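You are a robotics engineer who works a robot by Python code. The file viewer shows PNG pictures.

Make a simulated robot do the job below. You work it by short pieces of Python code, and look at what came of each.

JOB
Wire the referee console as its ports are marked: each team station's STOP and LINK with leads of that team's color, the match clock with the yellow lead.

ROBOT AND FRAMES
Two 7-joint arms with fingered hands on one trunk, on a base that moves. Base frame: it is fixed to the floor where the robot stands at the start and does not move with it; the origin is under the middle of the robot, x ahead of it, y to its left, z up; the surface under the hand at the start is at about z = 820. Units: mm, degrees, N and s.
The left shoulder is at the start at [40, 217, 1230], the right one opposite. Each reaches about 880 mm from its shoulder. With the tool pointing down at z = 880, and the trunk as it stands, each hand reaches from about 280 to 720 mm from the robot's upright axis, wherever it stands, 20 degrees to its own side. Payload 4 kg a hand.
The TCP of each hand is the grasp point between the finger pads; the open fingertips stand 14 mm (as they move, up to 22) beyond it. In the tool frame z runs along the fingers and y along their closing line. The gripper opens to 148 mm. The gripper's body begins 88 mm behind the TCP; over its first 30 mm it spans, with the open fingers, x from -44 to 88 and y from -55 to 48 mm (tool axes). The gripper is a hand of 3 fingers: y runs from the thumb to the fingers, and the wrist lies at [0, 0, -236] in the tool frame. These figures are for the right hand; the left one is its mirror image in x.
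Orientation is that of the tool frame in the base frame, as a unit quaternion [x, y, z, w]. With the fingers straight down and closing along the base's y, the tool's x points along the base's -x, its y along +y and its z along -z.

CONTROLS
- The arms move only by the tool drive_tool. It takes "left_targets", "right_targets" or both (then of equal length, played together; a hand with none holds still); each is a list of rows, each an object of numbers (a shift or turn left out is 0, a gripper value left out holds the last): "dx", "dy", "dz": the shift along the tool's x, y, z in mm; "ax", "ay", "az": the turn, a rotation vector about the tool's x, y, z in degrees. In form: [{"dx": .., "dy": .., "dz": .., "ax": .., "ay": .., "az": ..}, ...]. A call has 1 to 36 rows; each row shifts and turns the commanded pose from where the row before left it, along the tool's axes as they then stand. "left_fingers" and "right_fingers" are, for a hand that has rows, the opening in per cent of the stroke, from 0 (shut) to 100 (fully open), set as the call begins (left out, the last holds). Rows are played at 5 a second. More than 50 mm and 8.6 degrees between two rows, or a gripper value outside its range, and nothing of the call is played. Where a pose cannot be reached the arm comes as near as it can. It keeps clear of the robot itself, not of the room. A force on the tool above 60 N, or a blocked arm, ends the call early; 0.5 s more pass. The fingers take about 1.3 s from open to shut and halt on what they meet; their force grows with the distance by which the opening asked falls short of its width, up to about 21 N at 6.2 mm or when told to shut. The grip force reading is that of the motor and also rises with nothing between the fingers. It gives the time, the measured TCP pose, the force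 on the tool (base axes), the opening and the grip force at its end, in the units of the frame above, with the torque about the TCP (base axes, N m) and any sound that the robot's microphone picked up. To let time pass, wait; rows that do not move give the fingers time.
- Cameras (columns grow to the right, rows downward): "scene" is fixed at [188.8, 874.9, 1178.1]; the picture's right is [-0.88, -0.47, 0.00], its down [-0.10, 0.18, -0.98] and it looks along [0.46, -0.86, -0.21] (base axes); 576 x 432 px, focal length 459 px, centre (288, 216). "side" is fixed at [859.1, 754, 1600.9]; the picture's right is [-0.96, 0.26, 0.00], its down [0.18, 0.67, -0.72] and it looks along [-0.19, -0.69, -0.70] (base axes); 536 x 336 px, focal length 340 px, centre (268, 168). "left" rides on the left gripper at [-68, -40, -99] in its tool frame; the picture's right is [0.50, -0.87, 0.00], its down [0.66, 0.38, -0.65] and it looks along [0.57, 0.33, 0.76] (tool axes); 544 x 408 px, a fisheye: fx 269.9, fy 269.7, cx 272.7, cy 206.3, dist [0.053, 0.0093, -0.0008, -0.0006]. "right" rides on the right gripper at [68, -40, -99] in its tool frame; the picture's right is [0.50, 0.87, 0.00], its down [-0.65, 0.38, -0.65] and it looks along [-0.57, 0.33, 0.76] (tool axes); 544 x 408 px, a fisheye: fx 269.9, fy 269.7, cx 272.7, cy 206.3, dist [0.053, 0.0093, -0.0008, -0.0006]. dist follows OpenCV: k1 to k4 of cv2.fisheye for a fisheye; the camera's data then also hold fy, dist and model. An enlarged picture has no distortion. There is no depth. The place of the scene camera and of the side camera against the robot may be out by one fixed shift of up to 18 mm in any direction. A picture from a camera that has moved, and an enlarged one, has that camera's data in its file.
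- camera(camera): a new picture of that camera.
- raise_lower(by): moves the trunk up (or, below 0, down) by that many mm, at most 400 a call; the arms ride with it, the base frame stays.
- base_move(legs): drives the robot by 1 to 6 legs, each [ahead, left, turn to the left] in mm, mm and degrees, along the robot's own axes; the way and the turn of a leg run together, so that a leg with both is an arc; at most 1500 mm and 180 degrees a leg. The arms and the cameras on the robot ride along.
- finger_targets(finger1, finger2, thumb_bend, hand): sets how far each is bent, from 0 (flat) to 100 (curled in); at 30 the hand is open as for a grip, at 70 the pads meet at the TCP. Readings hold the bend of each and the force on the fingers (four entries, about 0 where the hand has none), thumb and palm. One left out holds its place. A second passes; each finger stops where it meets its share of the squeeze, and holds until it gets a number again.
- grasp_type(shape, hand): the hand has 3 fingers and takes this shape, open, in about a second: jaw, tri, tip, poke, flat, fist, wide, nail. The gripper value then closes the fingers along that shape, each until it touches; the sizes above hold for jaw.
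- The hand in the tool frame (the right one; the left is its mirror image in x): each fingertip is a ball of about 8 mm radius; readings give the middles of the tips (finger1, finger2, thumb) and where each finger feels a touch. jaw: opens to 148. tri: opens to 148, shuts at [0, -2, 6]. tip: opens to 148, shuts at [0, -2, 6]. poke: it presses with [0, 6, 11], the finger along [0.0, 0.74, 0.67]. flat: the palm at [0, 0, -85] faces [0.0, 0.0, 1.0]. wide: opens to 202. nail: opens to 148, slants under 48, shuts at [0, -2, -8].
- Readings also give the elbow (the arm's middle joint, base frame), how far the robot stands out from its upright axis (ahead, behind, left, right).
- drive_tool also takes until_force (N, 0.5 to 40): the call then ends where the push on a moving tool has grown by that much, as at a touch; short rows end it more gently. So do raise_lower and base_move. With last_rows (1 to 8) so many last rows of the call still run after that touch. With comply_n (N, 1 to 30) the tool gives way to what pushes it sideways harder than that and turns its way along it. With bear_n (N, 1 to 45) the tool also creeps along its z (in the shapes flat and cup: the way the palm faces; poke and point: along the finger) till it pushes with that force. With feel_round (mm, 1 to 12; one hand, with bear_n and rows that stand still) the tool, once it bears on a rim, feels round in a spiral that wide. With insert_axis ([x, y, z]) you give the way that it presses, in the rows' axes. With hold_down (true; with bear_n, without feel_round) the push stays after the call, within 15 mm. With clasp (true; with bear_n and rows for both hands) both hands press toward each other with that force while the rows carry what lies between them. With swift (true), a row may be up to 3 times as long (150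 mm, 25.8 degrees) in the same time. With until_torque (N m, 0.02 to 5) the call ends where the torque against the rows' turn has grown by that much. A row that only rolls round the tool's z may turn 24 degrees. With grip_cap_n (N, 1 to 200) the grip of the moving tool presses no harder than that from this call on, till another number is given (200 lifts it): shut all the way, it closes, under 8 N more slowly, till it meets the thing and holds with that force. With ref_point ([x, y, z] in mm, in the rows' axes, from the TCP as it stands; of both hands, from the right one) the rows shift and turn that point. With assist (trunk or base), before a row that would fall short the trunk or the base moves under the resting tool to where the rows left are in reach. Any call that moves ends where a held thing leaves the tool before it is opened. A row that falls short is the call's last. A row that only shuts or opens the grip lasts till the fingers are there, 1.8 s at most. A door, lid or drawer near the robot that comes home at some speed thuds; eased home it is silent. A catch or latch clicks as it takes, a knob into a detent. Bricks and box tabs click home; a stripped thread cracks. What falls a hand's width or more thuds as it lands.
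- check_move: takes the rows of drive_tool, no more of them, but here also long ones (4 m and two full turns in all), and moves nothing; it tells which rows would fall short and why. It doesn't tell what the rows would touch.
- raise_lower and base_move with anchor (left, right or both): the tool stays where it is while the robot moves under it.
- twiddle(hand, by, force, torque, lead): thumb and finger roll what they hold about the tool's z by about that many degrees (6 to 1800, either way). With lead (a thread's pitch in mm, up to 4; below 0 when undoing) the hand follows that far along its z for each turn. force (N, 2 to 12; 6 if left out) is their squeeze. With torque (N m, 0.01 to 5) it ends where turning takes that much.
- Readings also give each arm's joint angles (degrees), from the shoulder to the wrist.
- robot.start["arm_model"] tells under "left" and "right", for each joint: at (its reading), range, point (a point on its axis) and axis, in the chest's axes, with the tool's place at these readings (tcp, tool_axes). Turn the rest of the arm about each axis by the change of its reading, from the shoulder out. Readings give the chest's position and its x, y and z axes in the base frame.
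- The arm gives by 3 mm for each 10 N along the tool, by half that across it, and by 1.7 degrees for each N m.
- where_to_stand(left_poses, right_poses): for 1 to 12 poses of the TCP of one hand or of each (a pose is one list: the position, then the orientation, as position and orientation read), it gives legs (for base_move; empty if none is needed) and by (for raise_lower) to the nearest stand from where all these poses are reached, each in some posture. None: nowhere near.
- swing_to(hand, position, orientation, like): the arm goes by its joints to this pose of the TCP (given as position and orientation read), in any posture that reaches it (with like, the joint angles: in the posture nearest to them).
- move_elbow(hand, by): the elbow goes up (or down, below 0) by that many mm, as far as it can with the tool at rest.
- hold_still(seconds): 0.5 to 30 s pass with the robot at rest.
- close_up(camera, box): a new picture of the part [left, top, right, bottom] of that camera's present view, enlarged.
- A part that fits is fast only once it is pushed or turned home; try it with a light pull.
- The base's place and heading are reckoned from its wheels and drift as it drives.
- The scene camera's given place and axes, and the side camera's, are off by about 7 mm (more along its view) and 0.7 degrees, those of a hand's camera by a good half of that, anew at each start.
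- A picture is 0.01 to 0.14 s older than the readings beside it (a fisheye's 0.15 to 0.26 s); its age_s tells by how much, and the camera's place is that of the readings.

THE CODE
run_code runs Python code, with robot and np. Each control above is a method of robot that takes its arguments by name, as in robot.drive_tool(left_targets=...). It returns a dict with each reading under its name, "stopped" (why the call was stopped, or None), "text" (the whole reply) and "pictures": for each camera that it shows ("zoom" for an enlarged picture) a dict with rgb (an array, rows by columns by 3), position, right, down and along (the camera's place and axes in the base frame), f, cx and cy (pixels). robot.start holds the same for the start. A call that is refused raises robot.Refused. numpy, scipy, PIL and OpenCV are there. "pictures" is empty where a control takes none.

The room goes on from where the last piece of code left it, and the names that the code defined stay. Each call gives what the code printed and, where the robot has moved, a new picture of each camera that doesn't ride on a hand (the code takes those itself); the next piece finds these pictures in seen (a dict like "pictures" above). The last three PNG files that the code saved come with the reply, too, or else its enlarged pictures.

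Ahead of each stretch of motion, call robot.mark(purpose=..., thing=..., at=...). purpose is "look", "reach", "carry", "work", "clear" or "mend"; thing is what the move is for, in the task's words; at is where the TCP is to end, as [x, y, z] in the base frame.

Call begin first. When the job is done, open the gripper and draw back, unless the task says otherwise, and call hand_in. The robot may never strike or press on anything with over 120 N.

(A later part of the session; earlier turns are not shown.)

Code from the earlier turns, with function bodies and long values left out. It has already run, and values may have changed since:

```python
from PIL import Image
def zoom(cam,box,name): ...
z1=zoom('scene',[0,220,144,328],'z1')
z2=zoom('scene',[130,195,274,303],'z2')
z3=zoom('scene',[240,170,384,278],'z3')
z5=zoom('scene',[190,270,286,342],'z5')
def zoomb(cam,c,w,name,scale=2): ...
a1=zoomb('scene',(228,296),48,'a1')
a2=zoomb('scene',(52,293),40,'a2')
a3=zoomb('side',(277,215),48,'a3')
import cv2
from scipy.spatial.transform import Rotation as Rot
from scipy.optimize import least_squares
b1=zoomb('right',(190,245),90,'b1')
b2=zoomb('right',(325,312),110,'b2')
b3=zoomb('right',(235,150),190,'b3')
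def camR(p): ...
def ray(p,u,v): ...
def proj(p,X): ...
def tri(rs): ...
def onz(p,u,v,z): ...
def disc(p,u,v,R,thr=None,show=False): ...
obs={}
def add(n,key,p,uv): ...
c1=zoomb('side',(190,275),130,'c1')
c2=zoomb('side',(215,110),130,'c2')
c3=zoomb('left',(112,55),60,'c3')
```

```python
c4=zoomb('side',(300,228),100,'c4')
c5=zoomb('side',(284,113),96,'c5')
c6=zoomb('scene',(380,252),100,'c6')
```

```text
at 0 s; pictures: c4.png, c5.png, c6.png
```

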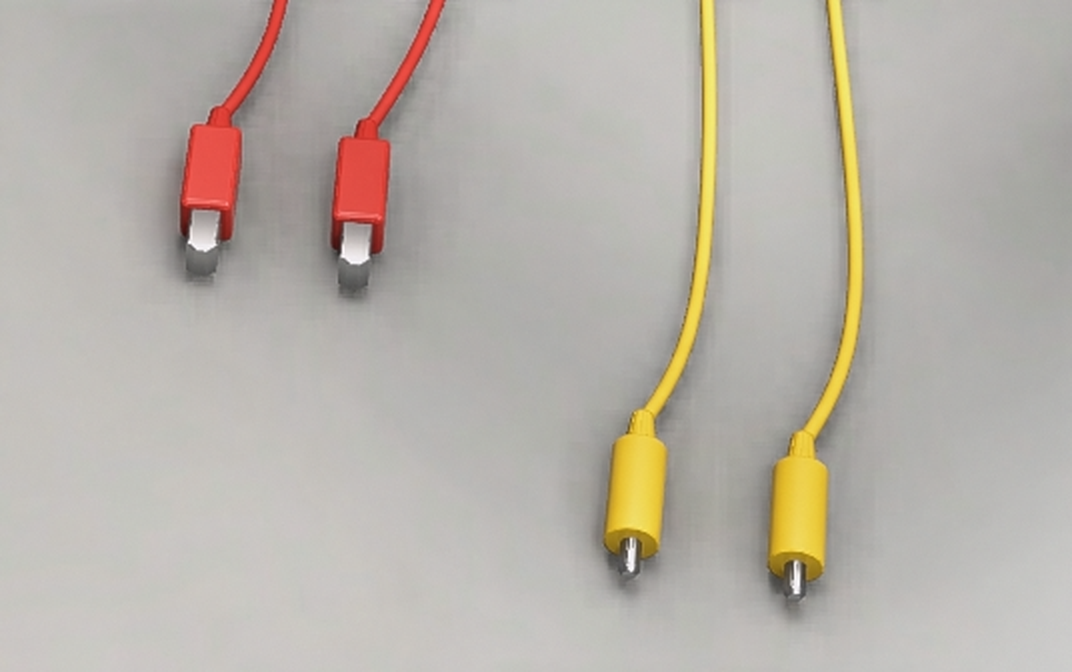

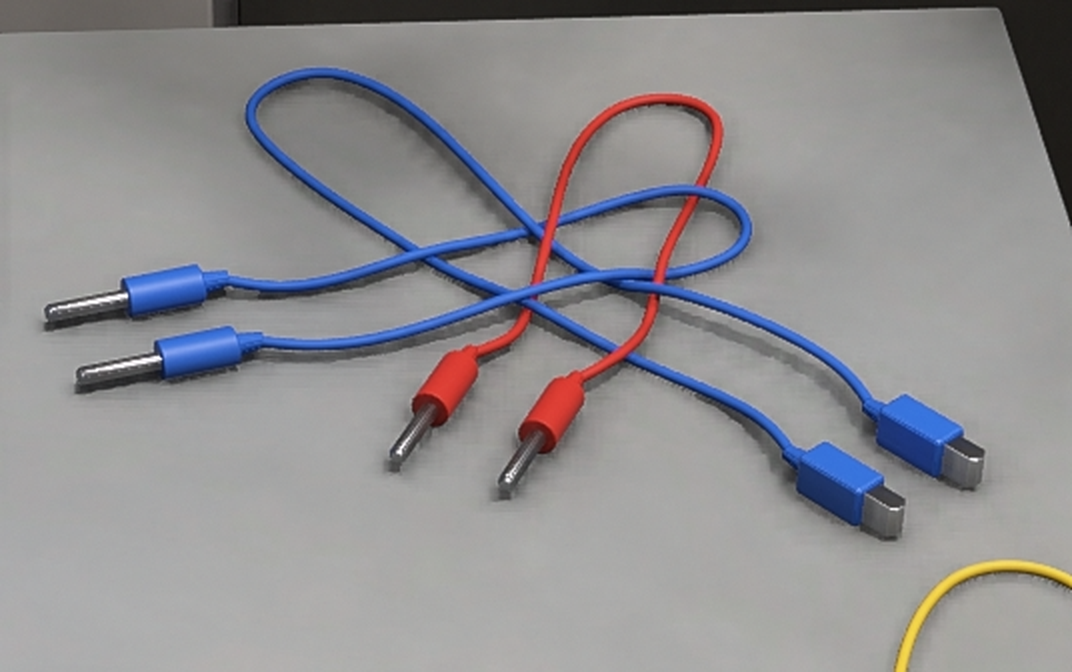

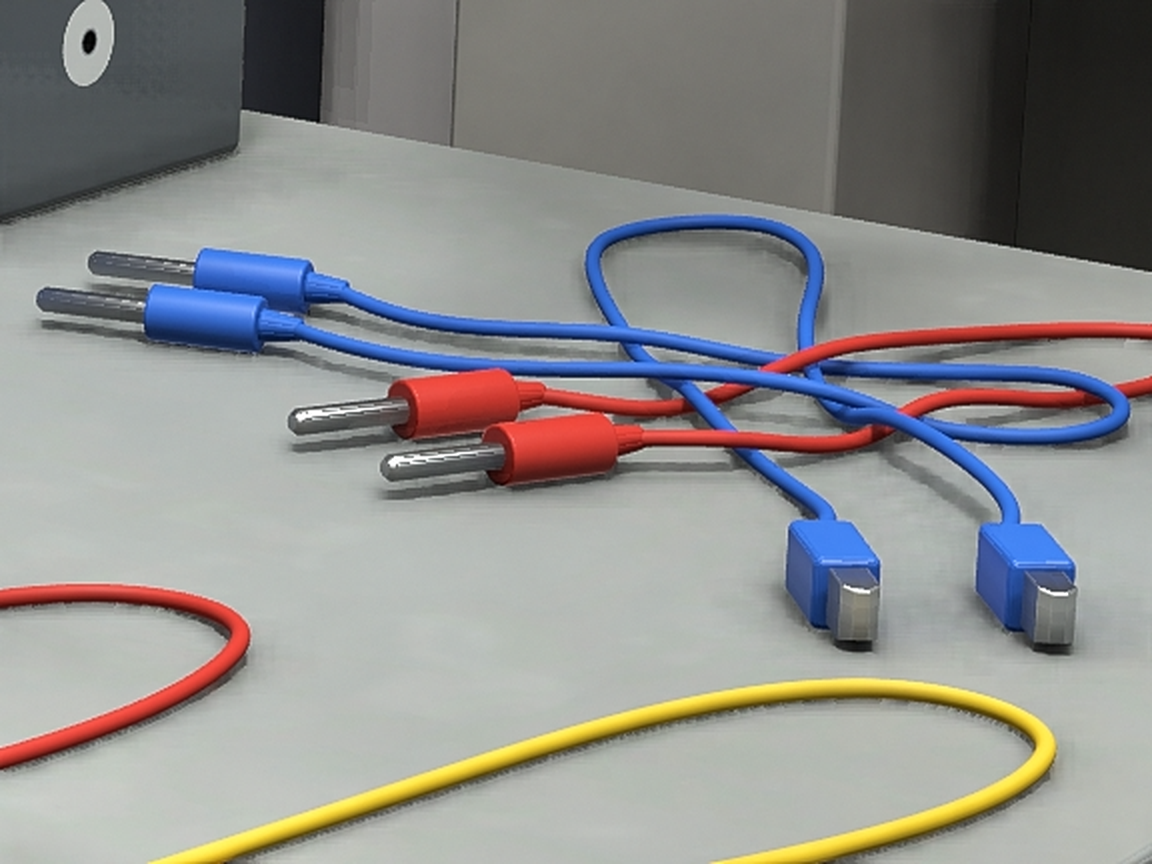

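```python
d1=zoomb('scene',(370,85),140,'d1')
d2=zoomb('scene',(455,100),120,'d2')
d3=zoomb('side',(360,60),150,'d3')
def pose(r,h): return np.array(r[h+'_position'],float),Rot.from_quat(r[h+'_orientation']).as_matrix()
for h in ['left','right']:
    P,R=pose(robot.start,h)
    for t in robot.start[h+'_fingertips']:
        X=P+R@np.array(t); print(h,X,proj(d1,X),proj(d2,X),proj(d3,X))
```

```text
left [ 511.99  141.1  1155.46] [199.61 825.75] [-679.06  747.31] [402.15 630.18]
left [ 369.39  142.2  1155.94] [884.19 833.5 ] [119.63 756.35] [790.83 568.9 ]
left [ 441.09   18.2  1156.2 ] [704.09 812.99] [-90.48 732.42] [442.02 421.73]
right [ 289.69 -232.89 1123.92] [1523.14  921.16] [865.08 858.62] [501.29 183.14]
right [ 432.99 -232.39 1122.84] [980.84 912.4 ] [232.39 848.39] [210.57 221.69]
right [ 360.99 -356.09 1123.74] [1312.1   896.84] [618.87 830.24] [257.79  97.19]
at 0 s; pictures: d1.png, d2.png, d3.png
```

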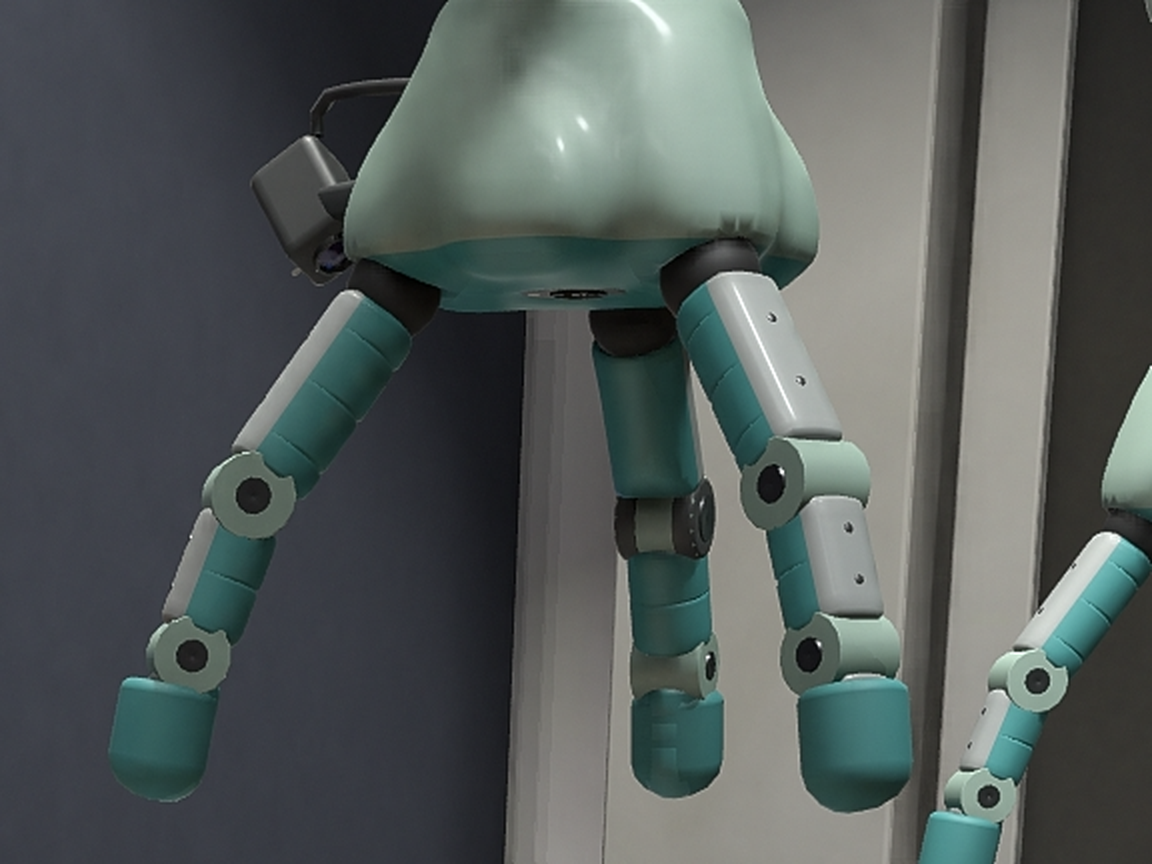

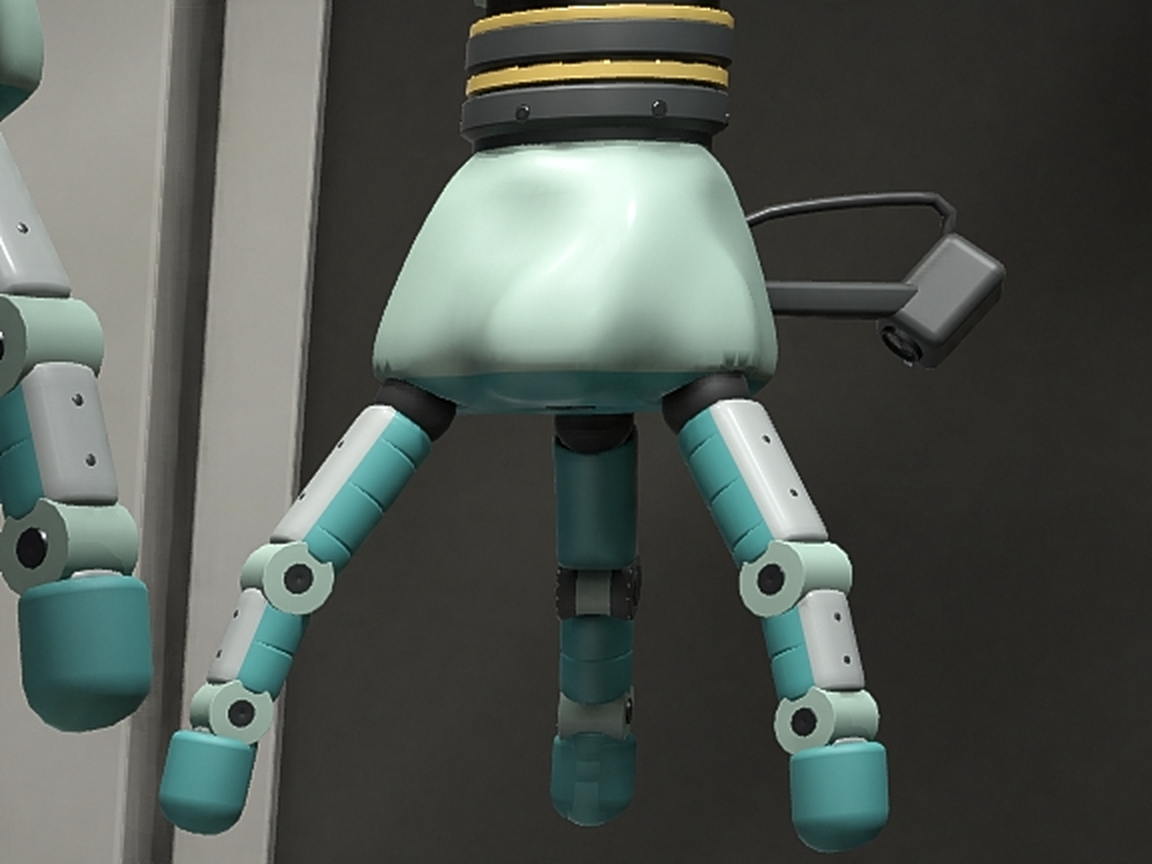

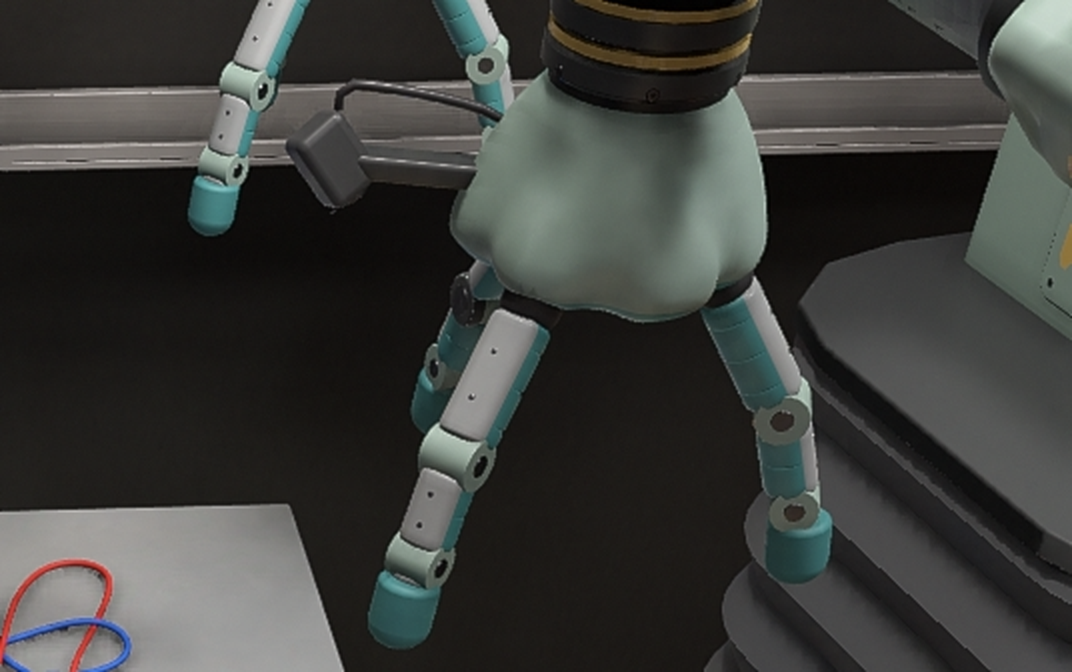

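```python
for n,k,p,uv in [
 ('BS1t','side',c5,(46,312)),('BS2t','side',c5,(77,377)),('RS1t','side',c5,(394,463)),('RS2t','side',c5,(503,491)),
 ('BS1r','side',c5,(227,278)),('BS2r','side',c5,(262,340)),('RS1r','side',c5,(471,351)),('RS2r','side',c5,(579,377)),
 ('BL1r','side',c5,(869,405)),('BL2r','side',c5,(789,455)),('BL1t','side',c5,(979,472)),('BL2t','side',c5,(897,521)),
 ('BS1t','scene',c6,(89,263)),('BS2t','scene',c6,(38,298)),('RS1t','scene',c6,(291,422)),('RS2t','scene',c6,(383,467)),
 ('BS1r','scene',c6,(347,291)),('BS2r','scene',c6,(301,328)),('RS1r','scene',c6,(543,393)),('RS2r','scene',c6,(641,436)),
 ('BL1t','scene',c6,(1059,616)),('BL2t','scene',c6,(861,612)),
 ('BS1t','right0',b3,(160,797)),('BS2t','right0',b3,(270,834)),('RS1t','right0',b3,(548,738)),('RS2t','right0',b3,(649,704)),
 ('BS1r','right0',b3,(193,659)),('BS2r','right0',b3,(309,702)),('RS1r','right0',b3,(459,584)),('RS2r','right0',b3,(566,545)),
 ('BL1r','right0',b3,(823,366)),('BL2r','right0',b3,(814,491)),('BL1t','right0',b3,(994,372)),('BL2t','right0',b3,(973,497)),
 ('RL1t','side',a3,(351,474)),('RL2t','side',a3,(669,501)),('RL1r','side',a3,(392,160)),('RL2r','side',a3,(698,185)),
 ('RL1t','scene',a1,(248,418)),('RL2t','scene',a1,(517,570)),('RL1r','scene',a1,(783,277)),('RL2r','scene',a1,(1056,412)),
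 ('RL1r','right0',b2,(709,115)),('RL2r','right0',b2,(835,63)),
 ('Y1t','side',c4,(629,572)),('Y2t','side',c4,(794,595)),('Y1r','side',c4,(643,415)),('Y2r','side',c4,(803,437)),
 ('Y1t','scene',z5,(108,344)),('Y2t','scene',z5,(179,399)),('Y1r','scene',z5,(257,303)),('Y2r','scene',z5,(331,352)),
 ('Y1t','left0',c3,(333,403)),('Y2t','left0',c3,(521,772)),('Y1r','left0',c3,(697,368)),('Y2r','left0',c3,(860,739)),
 ('rS','side',c1,(720,332)),('rL','side',c1,(701,571)),
 ('redTL','side',c1,(653,604)),('redTR','side',c1,(697,80)),('redTL','scene',z1,(94,163)),('redTR','scene',z1,(431,94)),('redTL','right0',b2,(997,918)),('redTR','right0',b2,(751,815)),
 ('bluTL','side',c2,(583,429)),('bluTR','side',c2,(598,225)),('bluTL','scene',z3,(146,154)),('bluTR','scene',z3,(283,126)),('bluTL','right0',b1,(900,1031)),('bluTR','right0',b1,(177,714)),
 ('conTL','scene',z2,(48,148)),('conTL','right0',b2,(614,786)),('conTR','scene',z2,(508,56)),('conTR','side',c2,(568,519)),
 ('clkTL','scene',z3,(334,71)),('clkTL','side',c2,(598,84)),
 ('redbtn','side',c1,(442,269)),('redbtn','scene',z1,(213,37)),
 ('tabC','side',c5,(1000,9)),
 ]: add(n,k,p,uv)
known={}
for h,ix,k,p,uv in [('left',0,'scene',d1,(160,763)),('left',1,'scene',d1,(855,771)),('left',2,'scene',d1,(677,764)),('right',0,'scene',d2,(839,820)),('right',1,'scene',d2,(204,804)),('right',2,'scene',d2,(593,798)),('left',0,'side',d3,(400,622)),('left',1,'side',d3,(797,555)),('right',1,'side',d3,(211,214))]:
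    P,R=pose(robot.start,h); known[f'{h}{ix}']=P+R@np.array(robot.start[h+'_fingertips'][ix]); add(f'{h}{ix}',k,p,uv)
def corr(p,c):
    # c: 3 shift (camera axes) + 3 rotvec deg (camera axes)
    q=dict(p); R=camR(p); q['position']=np.array(p['position'])+R@c[:3]
    R2=R@Rot.from_rotvec(np.radians(c[3:6])).as_matrix()
    q['right'],q['down'],q['along']=R2.T
    return q
cams=['scene','side','right','left']
def ck(k): return k.rstrip('0123456789')
names=[n for n in obs if len(set(k for k,_,_ in obs[n]))>1 and n not in known]
X0=np.array([tri([ray(p,*uv) for k,p,uv in obs[n]])[0] for n in names])
ports=['rL','rS','cRS','cRL','cC','cBL','cBS','bS','bL','kI']
def res(x):
    C={c:x[6*i:6*i+6] for i,c in enumerate(cams)}; X=dict(zip(names,x[24:].reshape(-1,3))); X.update(known)
    r=[]
    for n in X:
        for k,p,uv in obs[n]:
            q=corr(p,C[ck(k)]); d=np.linalg.norm(X[n]-q['position'])
            s=0.15 if n in ports else (1.5 if n in known else 0.7)
            r+=list((proj(q,X[n])-uv)/p['f']*d/s)
    for c in cams:
        r+=list(C[c][:3]/(12 if c in('scene','side') else 3))+list(C[c][3:]/(0.6 if c in('scene','side') else 0.35))
    zs=[X[n][2] for n in ports if n in X]; r+=list((np.array(zs)-np.mean(zs))/0.2)
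    for g in (['BS1t','BS2t','RS1t','RS2t','BS1r','BS2r','RS1r','RS2r'],['BL1t','BL2t','RL1t','RL2t','BL1r','BL2r','RL1r','RL2r']):
        zs=[X[n][2] for n in g]; r+=list((np.array(zs)-np.mean(zs))/0.7)
    return np.array(r)
s=least_squares(res,np.r_[np.zeros(24),X0.ravel()],loss='soft_l1')
CC={c:s.x[6*i:6*i+6] for i,c in enumerate(cams)}; W=dict(zip(names,s.x[24:].reshape(-1,3)))
print(CC, np.sqrt(np.mean(s.fun**2)))
for n in names: print(n,W[n])
```

```text
{'scene': array([ 6.04, 13.51,  2.93,  0.03,  0.12, -0.51]), 'side': array([ 1.07,  2.96,  3.31,  0.13, -0.03,  0.11]), 'right': array([ 4.66, -1.68,  0.05, -0.22,  0.18,  0.2 ]), 'left': array([ 2.96, -2.08,  0.07,  0.15,  0.38,  0.19])} 0.5703546374633793
rL [894.57 404.06 865.24]
rS [879.22 336.24 865.22]
cRS [847.11 193.64 865.26]
cRL [833.09 131.48 865.26]
cC [819.1   69.37 865.27]
bS [ 759.04 -197.29  865.26]
bL [ 743.76 -265.26  865.25]
BS1t [ 668.9  -349.51  827.95]
BS2t [ 666.38 -309.32  827.99]
RS1t [ 573.79 -235.81  827.71]
RS2t [ 543.13 -210.97  827.83]
BS1r [ 602.29 -354.13  828.18]
BS2r [ 599.84 -314.46  828.14]
RS1r [ 531.03 -286.71  828.47]
RS2r [ 500.28 -262.02  828.79]
BL1r [ 410.49 -220.1   829.31]
BL2r [ 445.64 -202.02  828.78]
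BL1t [ 387.93 -175.45  829.14]
BL2t [ 423.62 -157.89  829.08]
RL1t [703.88 197.17 829.16]
RL2t [666.76 211.78 829.06]
RL1r [684.86 150.15 829.4 ]
RL2r [647.96 164.79 829.5 ]
Y1t [628.56 313.81 828.59]
Y2t [592.55 330.29 828.36]
Y1r [608.5  271.8  828.18]
Y2r [572.64 288.15 828.19]
redTL [903.55 440.76 932.69]
redTR [871.69 298.51 933.93]
bluTL [ 768.46 -160.14  933.52]
bluTR [ 736.46 -301.68  934.45]
conTL [856.27 226.91 943.11]
conTR [784.59 -88.96 944.13]
clkTL [ 723.42 -360.1   968.7 ]
redbtn [940.39 358.2  965.54]
at 0 s; pictures: none, as the robot has not moved
```

```python
pp=np.array([W[n] for n in ['rL','rS','cRS','cRL','cC','bS','bL']])
vdir=np.linalg.svd(pp[:,:2]-pp[:,:2].mean(0))[2][0]; vdir*=np.sign(vdir[1])
V=np.r_[vdir,0]; U=np.array([vdir[1],-vdir[0],0]); Z=np.array([0,0,1.])
HEAD=np.degrees(np.arctan2(U[1],U[0])); U0=float((pp@U).mean()); print(HEAD,U0,pp@U)
def uvz(X): return np.array([X@U,X@V,X[2]])
def xyz(u,v,z): return U*u+V*v+Z*z
def onplane(p,u,v,n,c):
    o,d=ray(p,u,v); return o+d*(c-o@n)/(d@n)
def cs(p,k): return corr(p,CC[k])
for n in ['cBL','cBS','kI']:
    k,p,uv=obs[n][0]; W[n]=onplane(cs(p,'scene'),*uv,U,U0)
for n in W: print(n,uvz(W[n]))
q=cs(a2,'scene')
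for uv in [(447,428),(671,370),(686,510),(463,572)]: print('port',uvz(onplane(q,*uv,U,U0))-uvz(W['rL']))
for uv in [(120,415),(446,320)]: print('box foot',uvz(onplane(cs(z1,'scene'),*uv,U,U0)))
for uv in [(60,377),(508,243)]: print('con foot',uvz(onplane(cs(z2,'scene'),*uv,U,U0)))
print('corner',uvz(onz(cs(c5,'side'),1000,9,820.5)))
sd=robot.start['pictures']['side']; sc=robot.start['pictures']['scene']
for uv in [(407,335),(366,210),(228,86)]: print('edge',uvz(onz(cs(sd,'side'),*uv,820.5)))
for uv in [(492,250),(125,428),(0,338)]: print('edge',uvz(onz(cs(sc,'scene'),*uv,820.5)))
def projn(p,X):
    c=(X-p['position'])@camR(p)
    if p.get('model')=='fisheye':
        r=np.hypot(c[...,0],c[...,1])+1e-9; th=np.arctan2(r,c[...,2]); k=p['dist']
        td=th*(1+k[0]*th**2+k[1]*th**4+k[2]*th**6+k[3]*th**8)
        return p['cx']+p['f']*td*c[...,0]/r,p['cy']+p['fy']*td*c[...,1]/r
    return p['cx']+p['f']*c[...,0]/c[...,2],p['cy']+p['f']*c[...,1]/c[...,2]
def topview(p,ur,vr,z,s,name=None,grid=50):
    # picture: up = +u, left = +v
    us=ur[1]-(np.arange(int((ur[1]-ur[0])*s))+.5)/s; vs=vr[1]-(np.arange(int((vr[1]-vr[0])*s))+.5)/s
    X=us[:,None,None]*U+vs[None,:,None]*V+Z*z
    mx,my=projn(p,X)
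    im=cv2.remap(np.ascontiguousarray(p['rgb']),(mx-.5).astype(np.float32),(my-.5).astype(np.float32),cv2.INTER_CUBIC)
    if grid:
        for u in range(int(np.ceil(ur[0]/grid))*grid,int(ur[1]),grid):
            y=int((ur[1]-u)*s); cv2.line(im,(0,y),(12,y),(0,255,0),1); cv2.putText(im,str(u),(14,y+4),0,0.4,(0,120,0),1)
            for v in range(int(np.ceil(vr[0]/grid))*grid,int(vr[1]),grid):
                x=int((vr[1]-v)*s); cv2.drawMarker(im,(x,y),(0,160,0),cv2.MARKER_CROSS,6,1)
        for v in range(int(np.ceil(vr[0]/grid))*grid,int(vr[1]),grid):
            x=int((vr[1]-v)*s); cv2.putText(im,str(v),(x-12,im.shape[0]-4),0,0.4,(0,120,0),1)
    if name: Image.fromarray(im).save(name+'.png')
    return im
e1=zoomb('side',(290,175),300,'tmp',1)
topview(cs(e1,'side'),(380,820),(-400,650),823,1.3,'top');
import os; os.remove('tmp.png')
```

```text
-12.696492453926467 783.8464933139965 [783.89 783.82 783.84 783.83 783.83 783.84 783.87]
rL [783.89 590.8  865.24]
rS [783.82 521.26 865.22]
cRS [783.84 375.09 865.26]
cRL [783.83 311.36 865.26]
cC [783.83 247.7  865.27]
bS [783.84 -25.64 865.26]
bL [783.87 -95.3  865.25]
BS1t [ 729.36 -193.95  827.95]
BS2t [ 718.07 -155.29  827.99]
RS1t [ 611.58 -103.93  827.71]
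RS2t [576.22 -86.43 827.83]
BS1r [ 665.39 -213.1   828.18]
BS2r [ 654.29 -174.94  828.14]
RS1r [ 581.06 -162.98  828.47]
RS2r [ 545.63 -145.66  828.79]
BL1r [ 448.82 -124.5   829.31]
BL2r [479.15 -99.13 828.78]
BL1t [417.   -85.9  829.14]
BL2t [447.96 -60.92 829.08]
RL1t [643.33 347.05 829.16]
RL2t [603.91 353.14 829.06]
RL1r [635.11 297.   829.4 ]
RL2r [595.9  303.17 829.5 ]
Y1t [544.22 444.29 828.59]
Y2t [505.47 452.45 828.36]
Y1r [533.88 398.89 828.18]
Y2r [495.3  406.97 828.19]
redTL [784.59 628.57 932.69]
redTR [784.77 482.79 933.93]
bluTL [784.86  12.68 933.52]
bluTR [ 784.76 -132.44  934.45]
conTL [785.46 409.56 943.11]
conTR [784.96  85.66 944.13]
clkTL [ 784.88 -192.3   968.7 ]
redbtn [838.67 556.12 965.54]
cBL [783.85 184.15 865.36]
cBS [783.85 120.47 865.38]
kI [ 783.85 -269.13  865.4 ]
port [-0.05  6.36  4.54]
port [-0.05 -6.59  4.49]
port [-0.05 -6.64 -4.47]
port [-0.05  6.3  -4.58]
box foot [783.85 629.73 824.17]
box foot [783.85 483.9  822.48]
con foot [783.85 411.23 823.73]
con foot [783.85  87.75 822.8 ]
corner [ 356.23 -395.99  820.5 ]
edge [357.41 660.82 820.5 ]
edge [358.46 313.86 820.5 ]
edge [ 785.06 -398.01  820.5 ]
edge [ 355.36 -390.77  820.5 ]
edge [425.85 662.15 820.5 ]
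edge [772.36 678.86 820.5 ]
at 0 s; pictures: top.png
```

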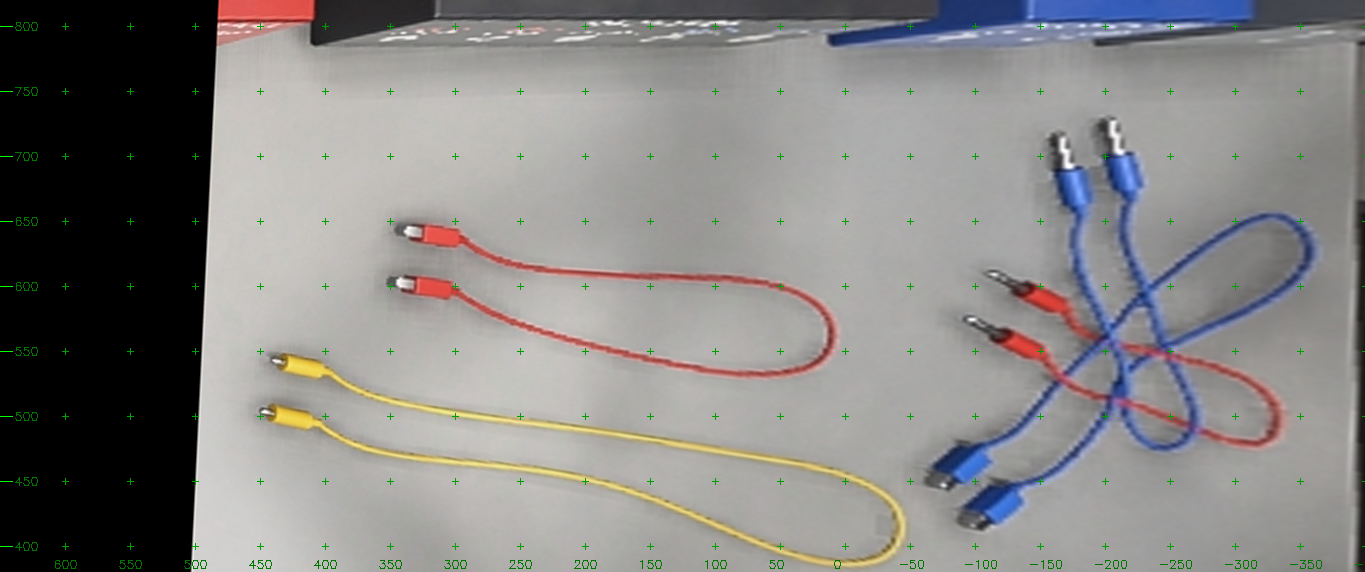

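```python
def along_axis(p,uv,T,Rr):
    o,d=ray(p,*uv); a=(Rr-T)/np.linalg.norm(Rr-T)
    A=np.array([a,-d]).T; t=np.linalg.lstsq(A,o-T,rcond=None)[0]
    return t[0],np.linalg.norm(T+a*t[0]-(o+d*t[1]))
q=cs(c5,'side')
print('STOP',[along_axis(q,uv,W['BS2t'],W['BS2r']) for uv in [(160,360),(238,345),(195,333),(202,373),(115,360),(117,378)]])
q=cs(c3,'left')
print('Y',[along_axis(q,uv,W['Y1t'],W['Y1r']) for uv in [(400,398),(620,373),(480,314),(540,452)]])
# link body corners (RL1) from scene a1 and side a3
for n,ua,ub in [('front top near',(437,316),(416,347)),('rear top near',(706,243),(434,195)),('front top far',(356,280),(314,343)),('front bottom near',(440,484),(416,424))]:
    X,e=tri([ray(cs(a1,'scene'),*ua),ray(cs(a3,'side'),*ub)]); a=W['RL1r']-W['RL1t']; a/=np.linalg.norm(a); s_=np.cross(Z,a)
    print(n,(X-W['RL1t'])@a,(X-W['RL1t'])@s_,X[2],e)
q=cs(z5,'scene')
print('Y',[along_axis(q,uv,W['Y1t'],W['Y1r']) for uv in [(138,336),(228,308),(180,298),(190,343)]])
f1=zoomb('scene',(440,300),300,'f1',2)
f2=zoomb('side',(400,150),272,'f2',2)
```

```text
STOP [(np.float64(29.789928650046342), np.float64(0.2229432294893087)), (np.float64(58.191723070731655), np.float64(0.27216669624797213)), (np.float64(43.99599774500414), np.float64(6.7987733861154)), (np.float64(43.468376529800025), np.float64(7.122558563917273)), (np.float64(14.18427490468609), np.float64(3.3936166701526798)), (np.float64(13.530227862453643), np.float64(2.755092460483476))]
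Y [(np.float64(8.44404714083733), np.float64(0.13077021651796716)), (np.float64(36.768740919394546), np.float64(0.12887119940053077)), (np.float64(22.997030166205434), np.float64(6.946732362172778)), (np.float64(22.666176902225892), np.float64(6.650791856178097))]
front top near 14.371778294538874 -6.424386466102421 836.7279241245022 [0.6283004367796441, 0.628300436779622]
rear top near 39.869438276786944 -6.161335924015405 836.4699730961285 [0.030880554129471466, 0.0308805541292842]
front top far 14.440489755604451 6.442210726499215 835.8163958922738 [0.4655677670356, 0.4655677670356841]
front bottom near 13.782383431558102 -6.669694690153119 822.2207319421443 [0.28083803350499625, 0.28083803350505265]
Y [(np.float64(8.911405482631466), np.float64(0.15463116453961928)), (np.float64(37.34483309990481), np.float64(0.785991822179783)), (np.float64(23.705713694102084), np.float64(6.897081268964635)), (np.float64(23.574528524643377), np.float64(5.749130375141134))]
Traceback (most recent call last):
  File "code12", line 16, in <module>
    f1=zoomb('scene',(440,300),300,'f1',2)
  File "code4", line 5, in zoomb
    r=robot.close_up(camera=cam,box=box)
Refused: 590.0 is not a number from 0 to 576
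at 0 s; pictures: none, as the robot has not moved
```

```python
f1=zoomb('scene',(425,300),300,'f1',2)
f2=zoomb('side',(390,150),290,'f2',2)
f3=zoomb('right',(120,110),240,'f3',2)
```

```text
at 0 s; pictures: f1.png, f2.png, f3.png
```

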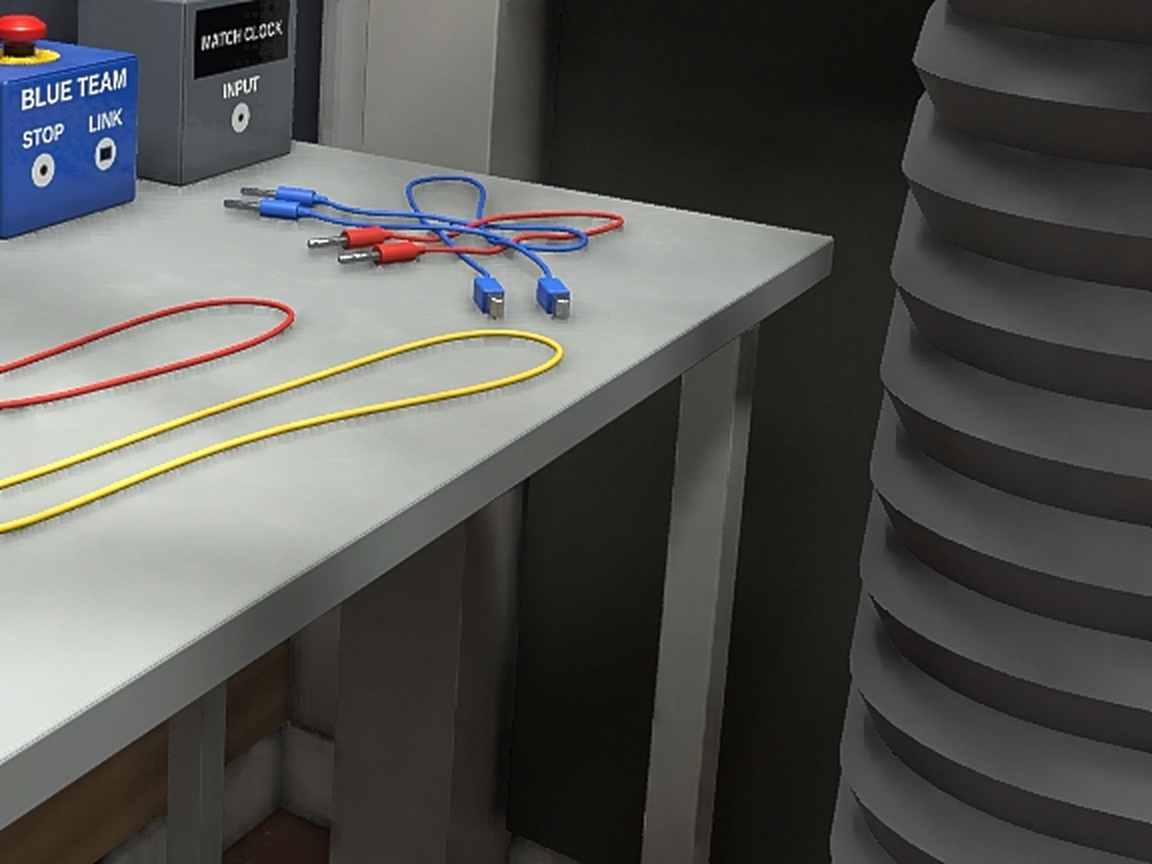

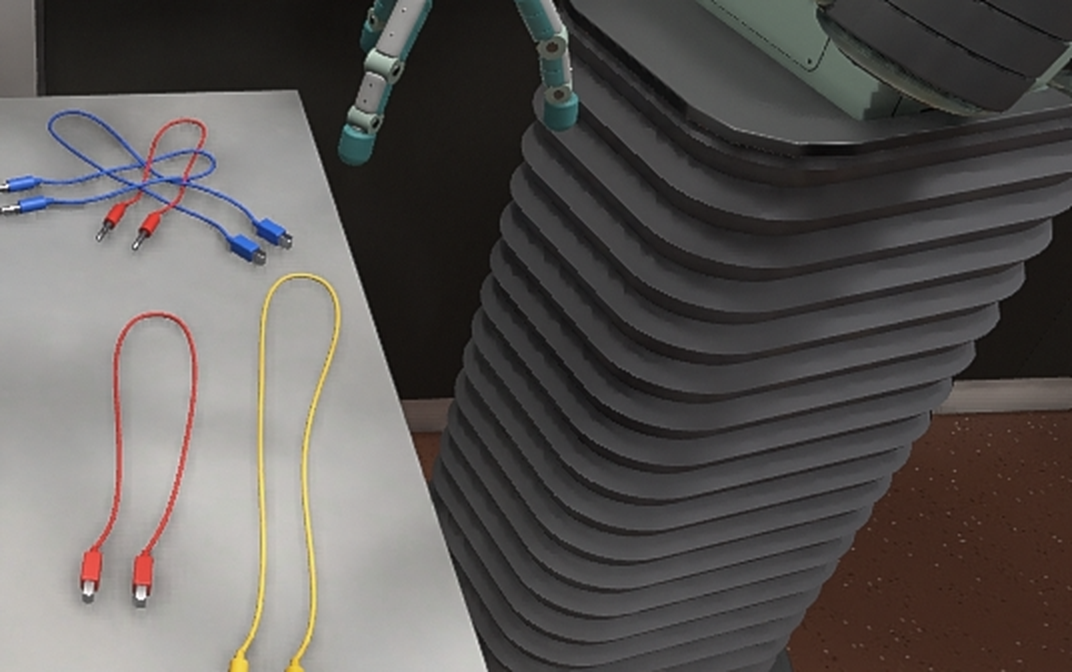

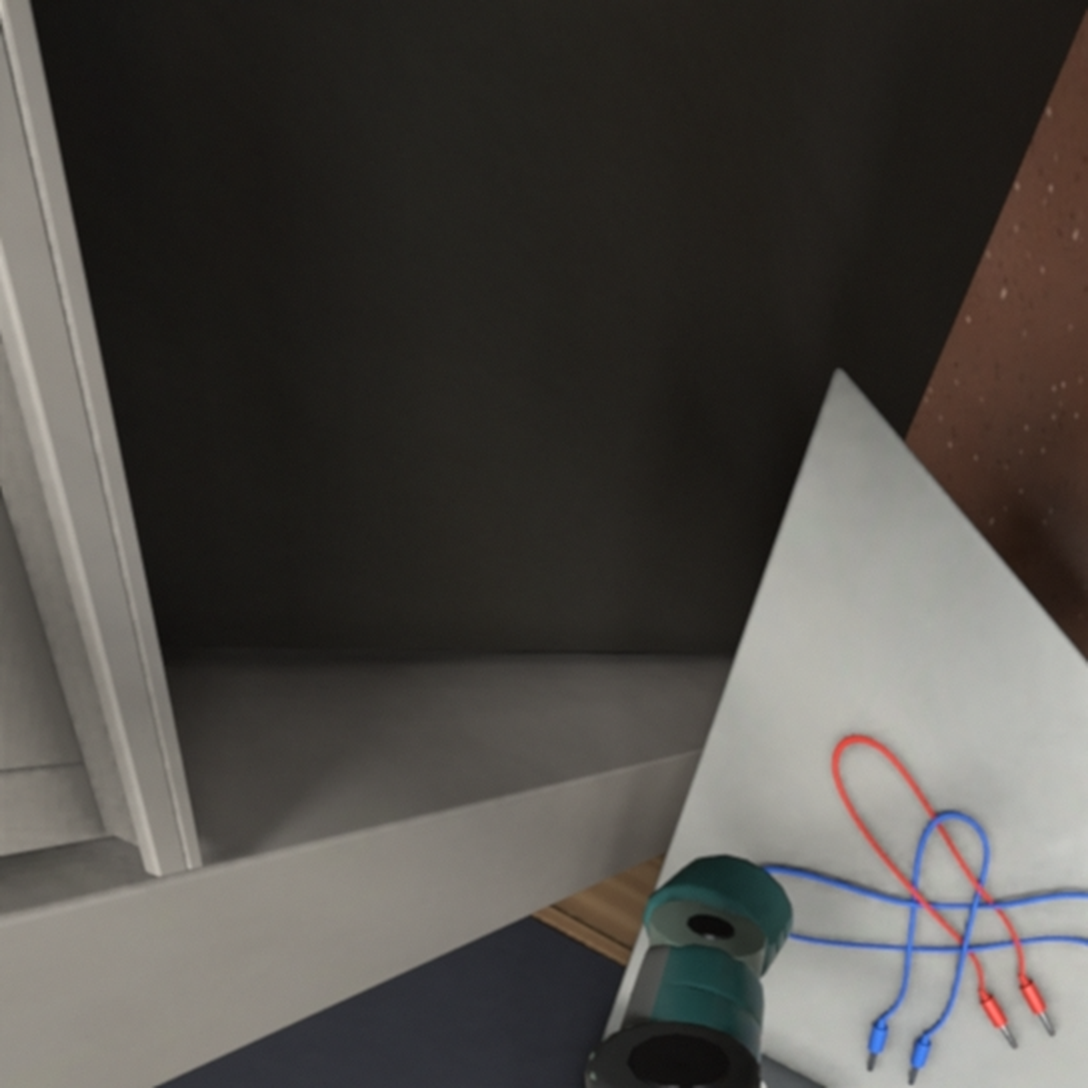

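```python
print('wall foot',uvz(onz(cs(f2,'side'),1040,410,0)),uvz(onz(cs(f2,'side'),415,432,0)))
print('sill end',*[uvz(x) if i==0 else x for i,x in enumerate(tri([ray(cs(f3,'right'),185,870),ray(cs(sc,'scene'),411,172)]))])
print('pillar',*[uvz(x) if i==0 else x for i,x in enumerate(tri([ray(cs(f3,'right'),690,752),ray(cs(f1,'scene'),490,175)]))])
AM=robot.start['arm_model']
def fk(h,q,full=False):
    m=AM[h]; R=np.eye(3); t=np.zeros(3); pts=[]; axs=[]
    for i in range(7):
        p=R@np.array(m['point'][i])+t; a=R@np.array(m['axis'][i]); a/=np.linalg.norm(a)
        pts.append(p); axs.append(a)
        Ri=Rot.from_rotvec(a*np.radians(q[i]-m['at'][i])).as_matrix()
        R=Ri@R; t=Ri@(t-p)+p
    P=R@np.array(m['tcp'])+t; Rt=R@np.array(m['tool_axes']).T
    return (P,Rt,np.array(pts),np.array(axs)) if full else (P,Rt)
for h in AM:
    P,Rt,pts,axs=fk(h,AM[h]['at'],True); print(h,P,pts, np.linalg.norm(pts[3]-pts[1]),np.linalg.norm(pts[5]-pts[3]),np.linalg.norm(P-pts[5]))
def chest(u,v,head,z):
    return xyz(u,v,z)+Rot.from_euler('z',head,degrees=True).apply([5,0,0]),Rot.from_euler('z',head,degrees=True).as_matrix()
def ik(h,P,R,ch,q0,w=0.02):
    c,Rc=ch; Pl=Rc.T@(P-c); Rl=Rc.T@R; rg=np.array(AM[h]['range'])
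    q=np.clip(np.array(q0,float),rg[:,0]+1,rg[:,1]-1)
    for it in range(60):
        p,r,pts,axs=fk(h,q,True)
        e=np.r_[Pl-p,200*Rot.from_matrix(Rl@r.T).as_rotvec()]
        if np.linalg.norm(e)<0.3: break
        J=np.vstack([np.cross(axs,p-pts).T,200*axs.T])
        dq=np.degrees(J.T@np.linalg.solve(J@J.T+100*np.eye(6),e)); m=np.abs(dq).max()
        if m>15: dq*=15/m
        q=np.clip(q+dq,rg[:,0]+1,rg[:,1]-1)
    return q,float(np.linalg.norm(e)),c+Rc@pts[3]
def Rgrip(heading,tilt,spin=0):
    # plug axis heading (base deg); tool z tilted forward from straight down; pin toward the thumb side (-y)
    a=np.array([np.cos(np.radians(heading)),np.sin(np.radians(heading)),0]); t=np.radians(tilt)
    z=a*np.sin(t)-Z*np.cos(t); y=-(a*np.cos(t)+Z*np.sin(t)); x=np.cross(y,z)
    return np.array([x,y,z]).T@Rot.from_euler('z',spin,degrees=True).as_matrix()
R=Rgrip(0,45); print(R, R@np.array([68,-40,-99]))
```

```text
wall foot [-1130.97  -616.8      0.  ] [  12.47 -616.74    0.  ]
sill end [ 646.34 -465.96 1006.91] [2.789432390855544, 2.789432390855334]
pillar [ 599.12 -399.52  814.13] [26.508185255211067, 26.50818525521102]
left [432.2 101.6 -62.7] [[ 35.2 147.2   0.9]
 [ 35.2 217.3   0.8]
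 [125.  269.3  36. ]
 [347.2 364.2 124.8]
 [392.3 285.1 147.7]
 [430.6 101.9 172.9]
 [431.  101.8 117.9]] 366.4691119316879 279.4109160358628 235.6056238717574
right [ 351.3 -272.4  -94.8] [[  35.2 -145.6    1.1]
 [  35.2 -215.8    1.1]
 [  64.2 -284.2   81.6]
 [ 160.4 -434.8  267. ]
 [ 237.  -389.3  237.5]
 [ 349.7 -272.5  140.9]
 [ 350.1 -272.5   85.9]] 366.5226459579271 279.42260109017667 235.70545178251604
[[ 0.   -0.71  0.71]
 [-1.    0.    0.  ]
 [ 0.   -0.71 -0.71]] [-41.72 -68.    98.29]
at 0 s; pictures: none, as the robot has not moved
```

```python
robot.mark(purpose='reach',thing='red LINK lead plug',at=[694,172,850])
r=robot.finger_targets(finger1=60,finger2=60,thumb_bend=90,hand='right')
print(r['text'])
g1=zoomb('scene',(455,110),90,'g1')
p=robot.camera(camera='right')['pictures']['right']
Image.fromarray(p['rgb']).resize((1088,816),Image.LANCZOS).save('right.png')
```

```text
time: 2.4
left_position: [440.9, 100.4, 1161.9]
left_orientation: [0.0, 1.0, 0.0, -0.001]
left_ft_force: [0.8, 0.8, 0.6]
left_mean force: [0.11, -0.18, -0.03]
left_torque: [-0.02, -0.01, 0.0]
left_width: 147.7
left_grasp_force: 0.0
left_shape: jaw
left_bend: [30.0, 30.0, 30.0]
left_finger forces: [0.1, 0.1, 0.0, 0.0, 0.0, 0.0]
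left_fingertips: [[-71.0, 40.5, 6.4], [71.6, 41.6, 6.2], [-0.1, -82.4, 5.8]]
left_joint angles: [111.2, 28.2, -87.1, 104.5, -109.9, 120.6, -53.1]
left_elbow: [354.2, 365.1, 1352.6]
right_position: [359.6, -272.5, 1131.5]
right_orientation: [0.0, 1.0, 0.001, -0.001]
right_ft_force: [-0.6, 0.0, 0.1]
right_mean force: [-0.11, 0.08, -0.06]
right_torque: [0.0, -0.01, 0.02]
right_width: 22.3
right_grasp_force: 0.1
right_shape: fingers
right_bend: [60.0, 60.0, 93.0]
right_finger forces: [0.0, 0.0, 0.0, 0.1, 0.0, 0.0]
right_fingertips: [[23.0, 13.0, 5.5], [-23.6, 13.0, 6.5], [0.4, 19.2, -22.5]]
right_joint angles: [-19.8, 141.4, 23.0, 127.3, -70.7, 69.4, 117.1]
right_elbow: [167.6, -435.6, 1495.0]
trunk travel left (down, up): [-400.0, 106.0]
robot x, y, heading: [-0.4, -1.3, -0.0]
stands out: [536.0, 276.0, 423.0, 513.0]
chest position: [4.5, -0.9, 1229.0]
chest axes: [[1.0, 0.0, -0.0039], [0.0, 1.0, 0.0006], [0.0039, -0.0006, 1.0]]
at 2 s; pictures: scene, side, g1.png, right.png
```

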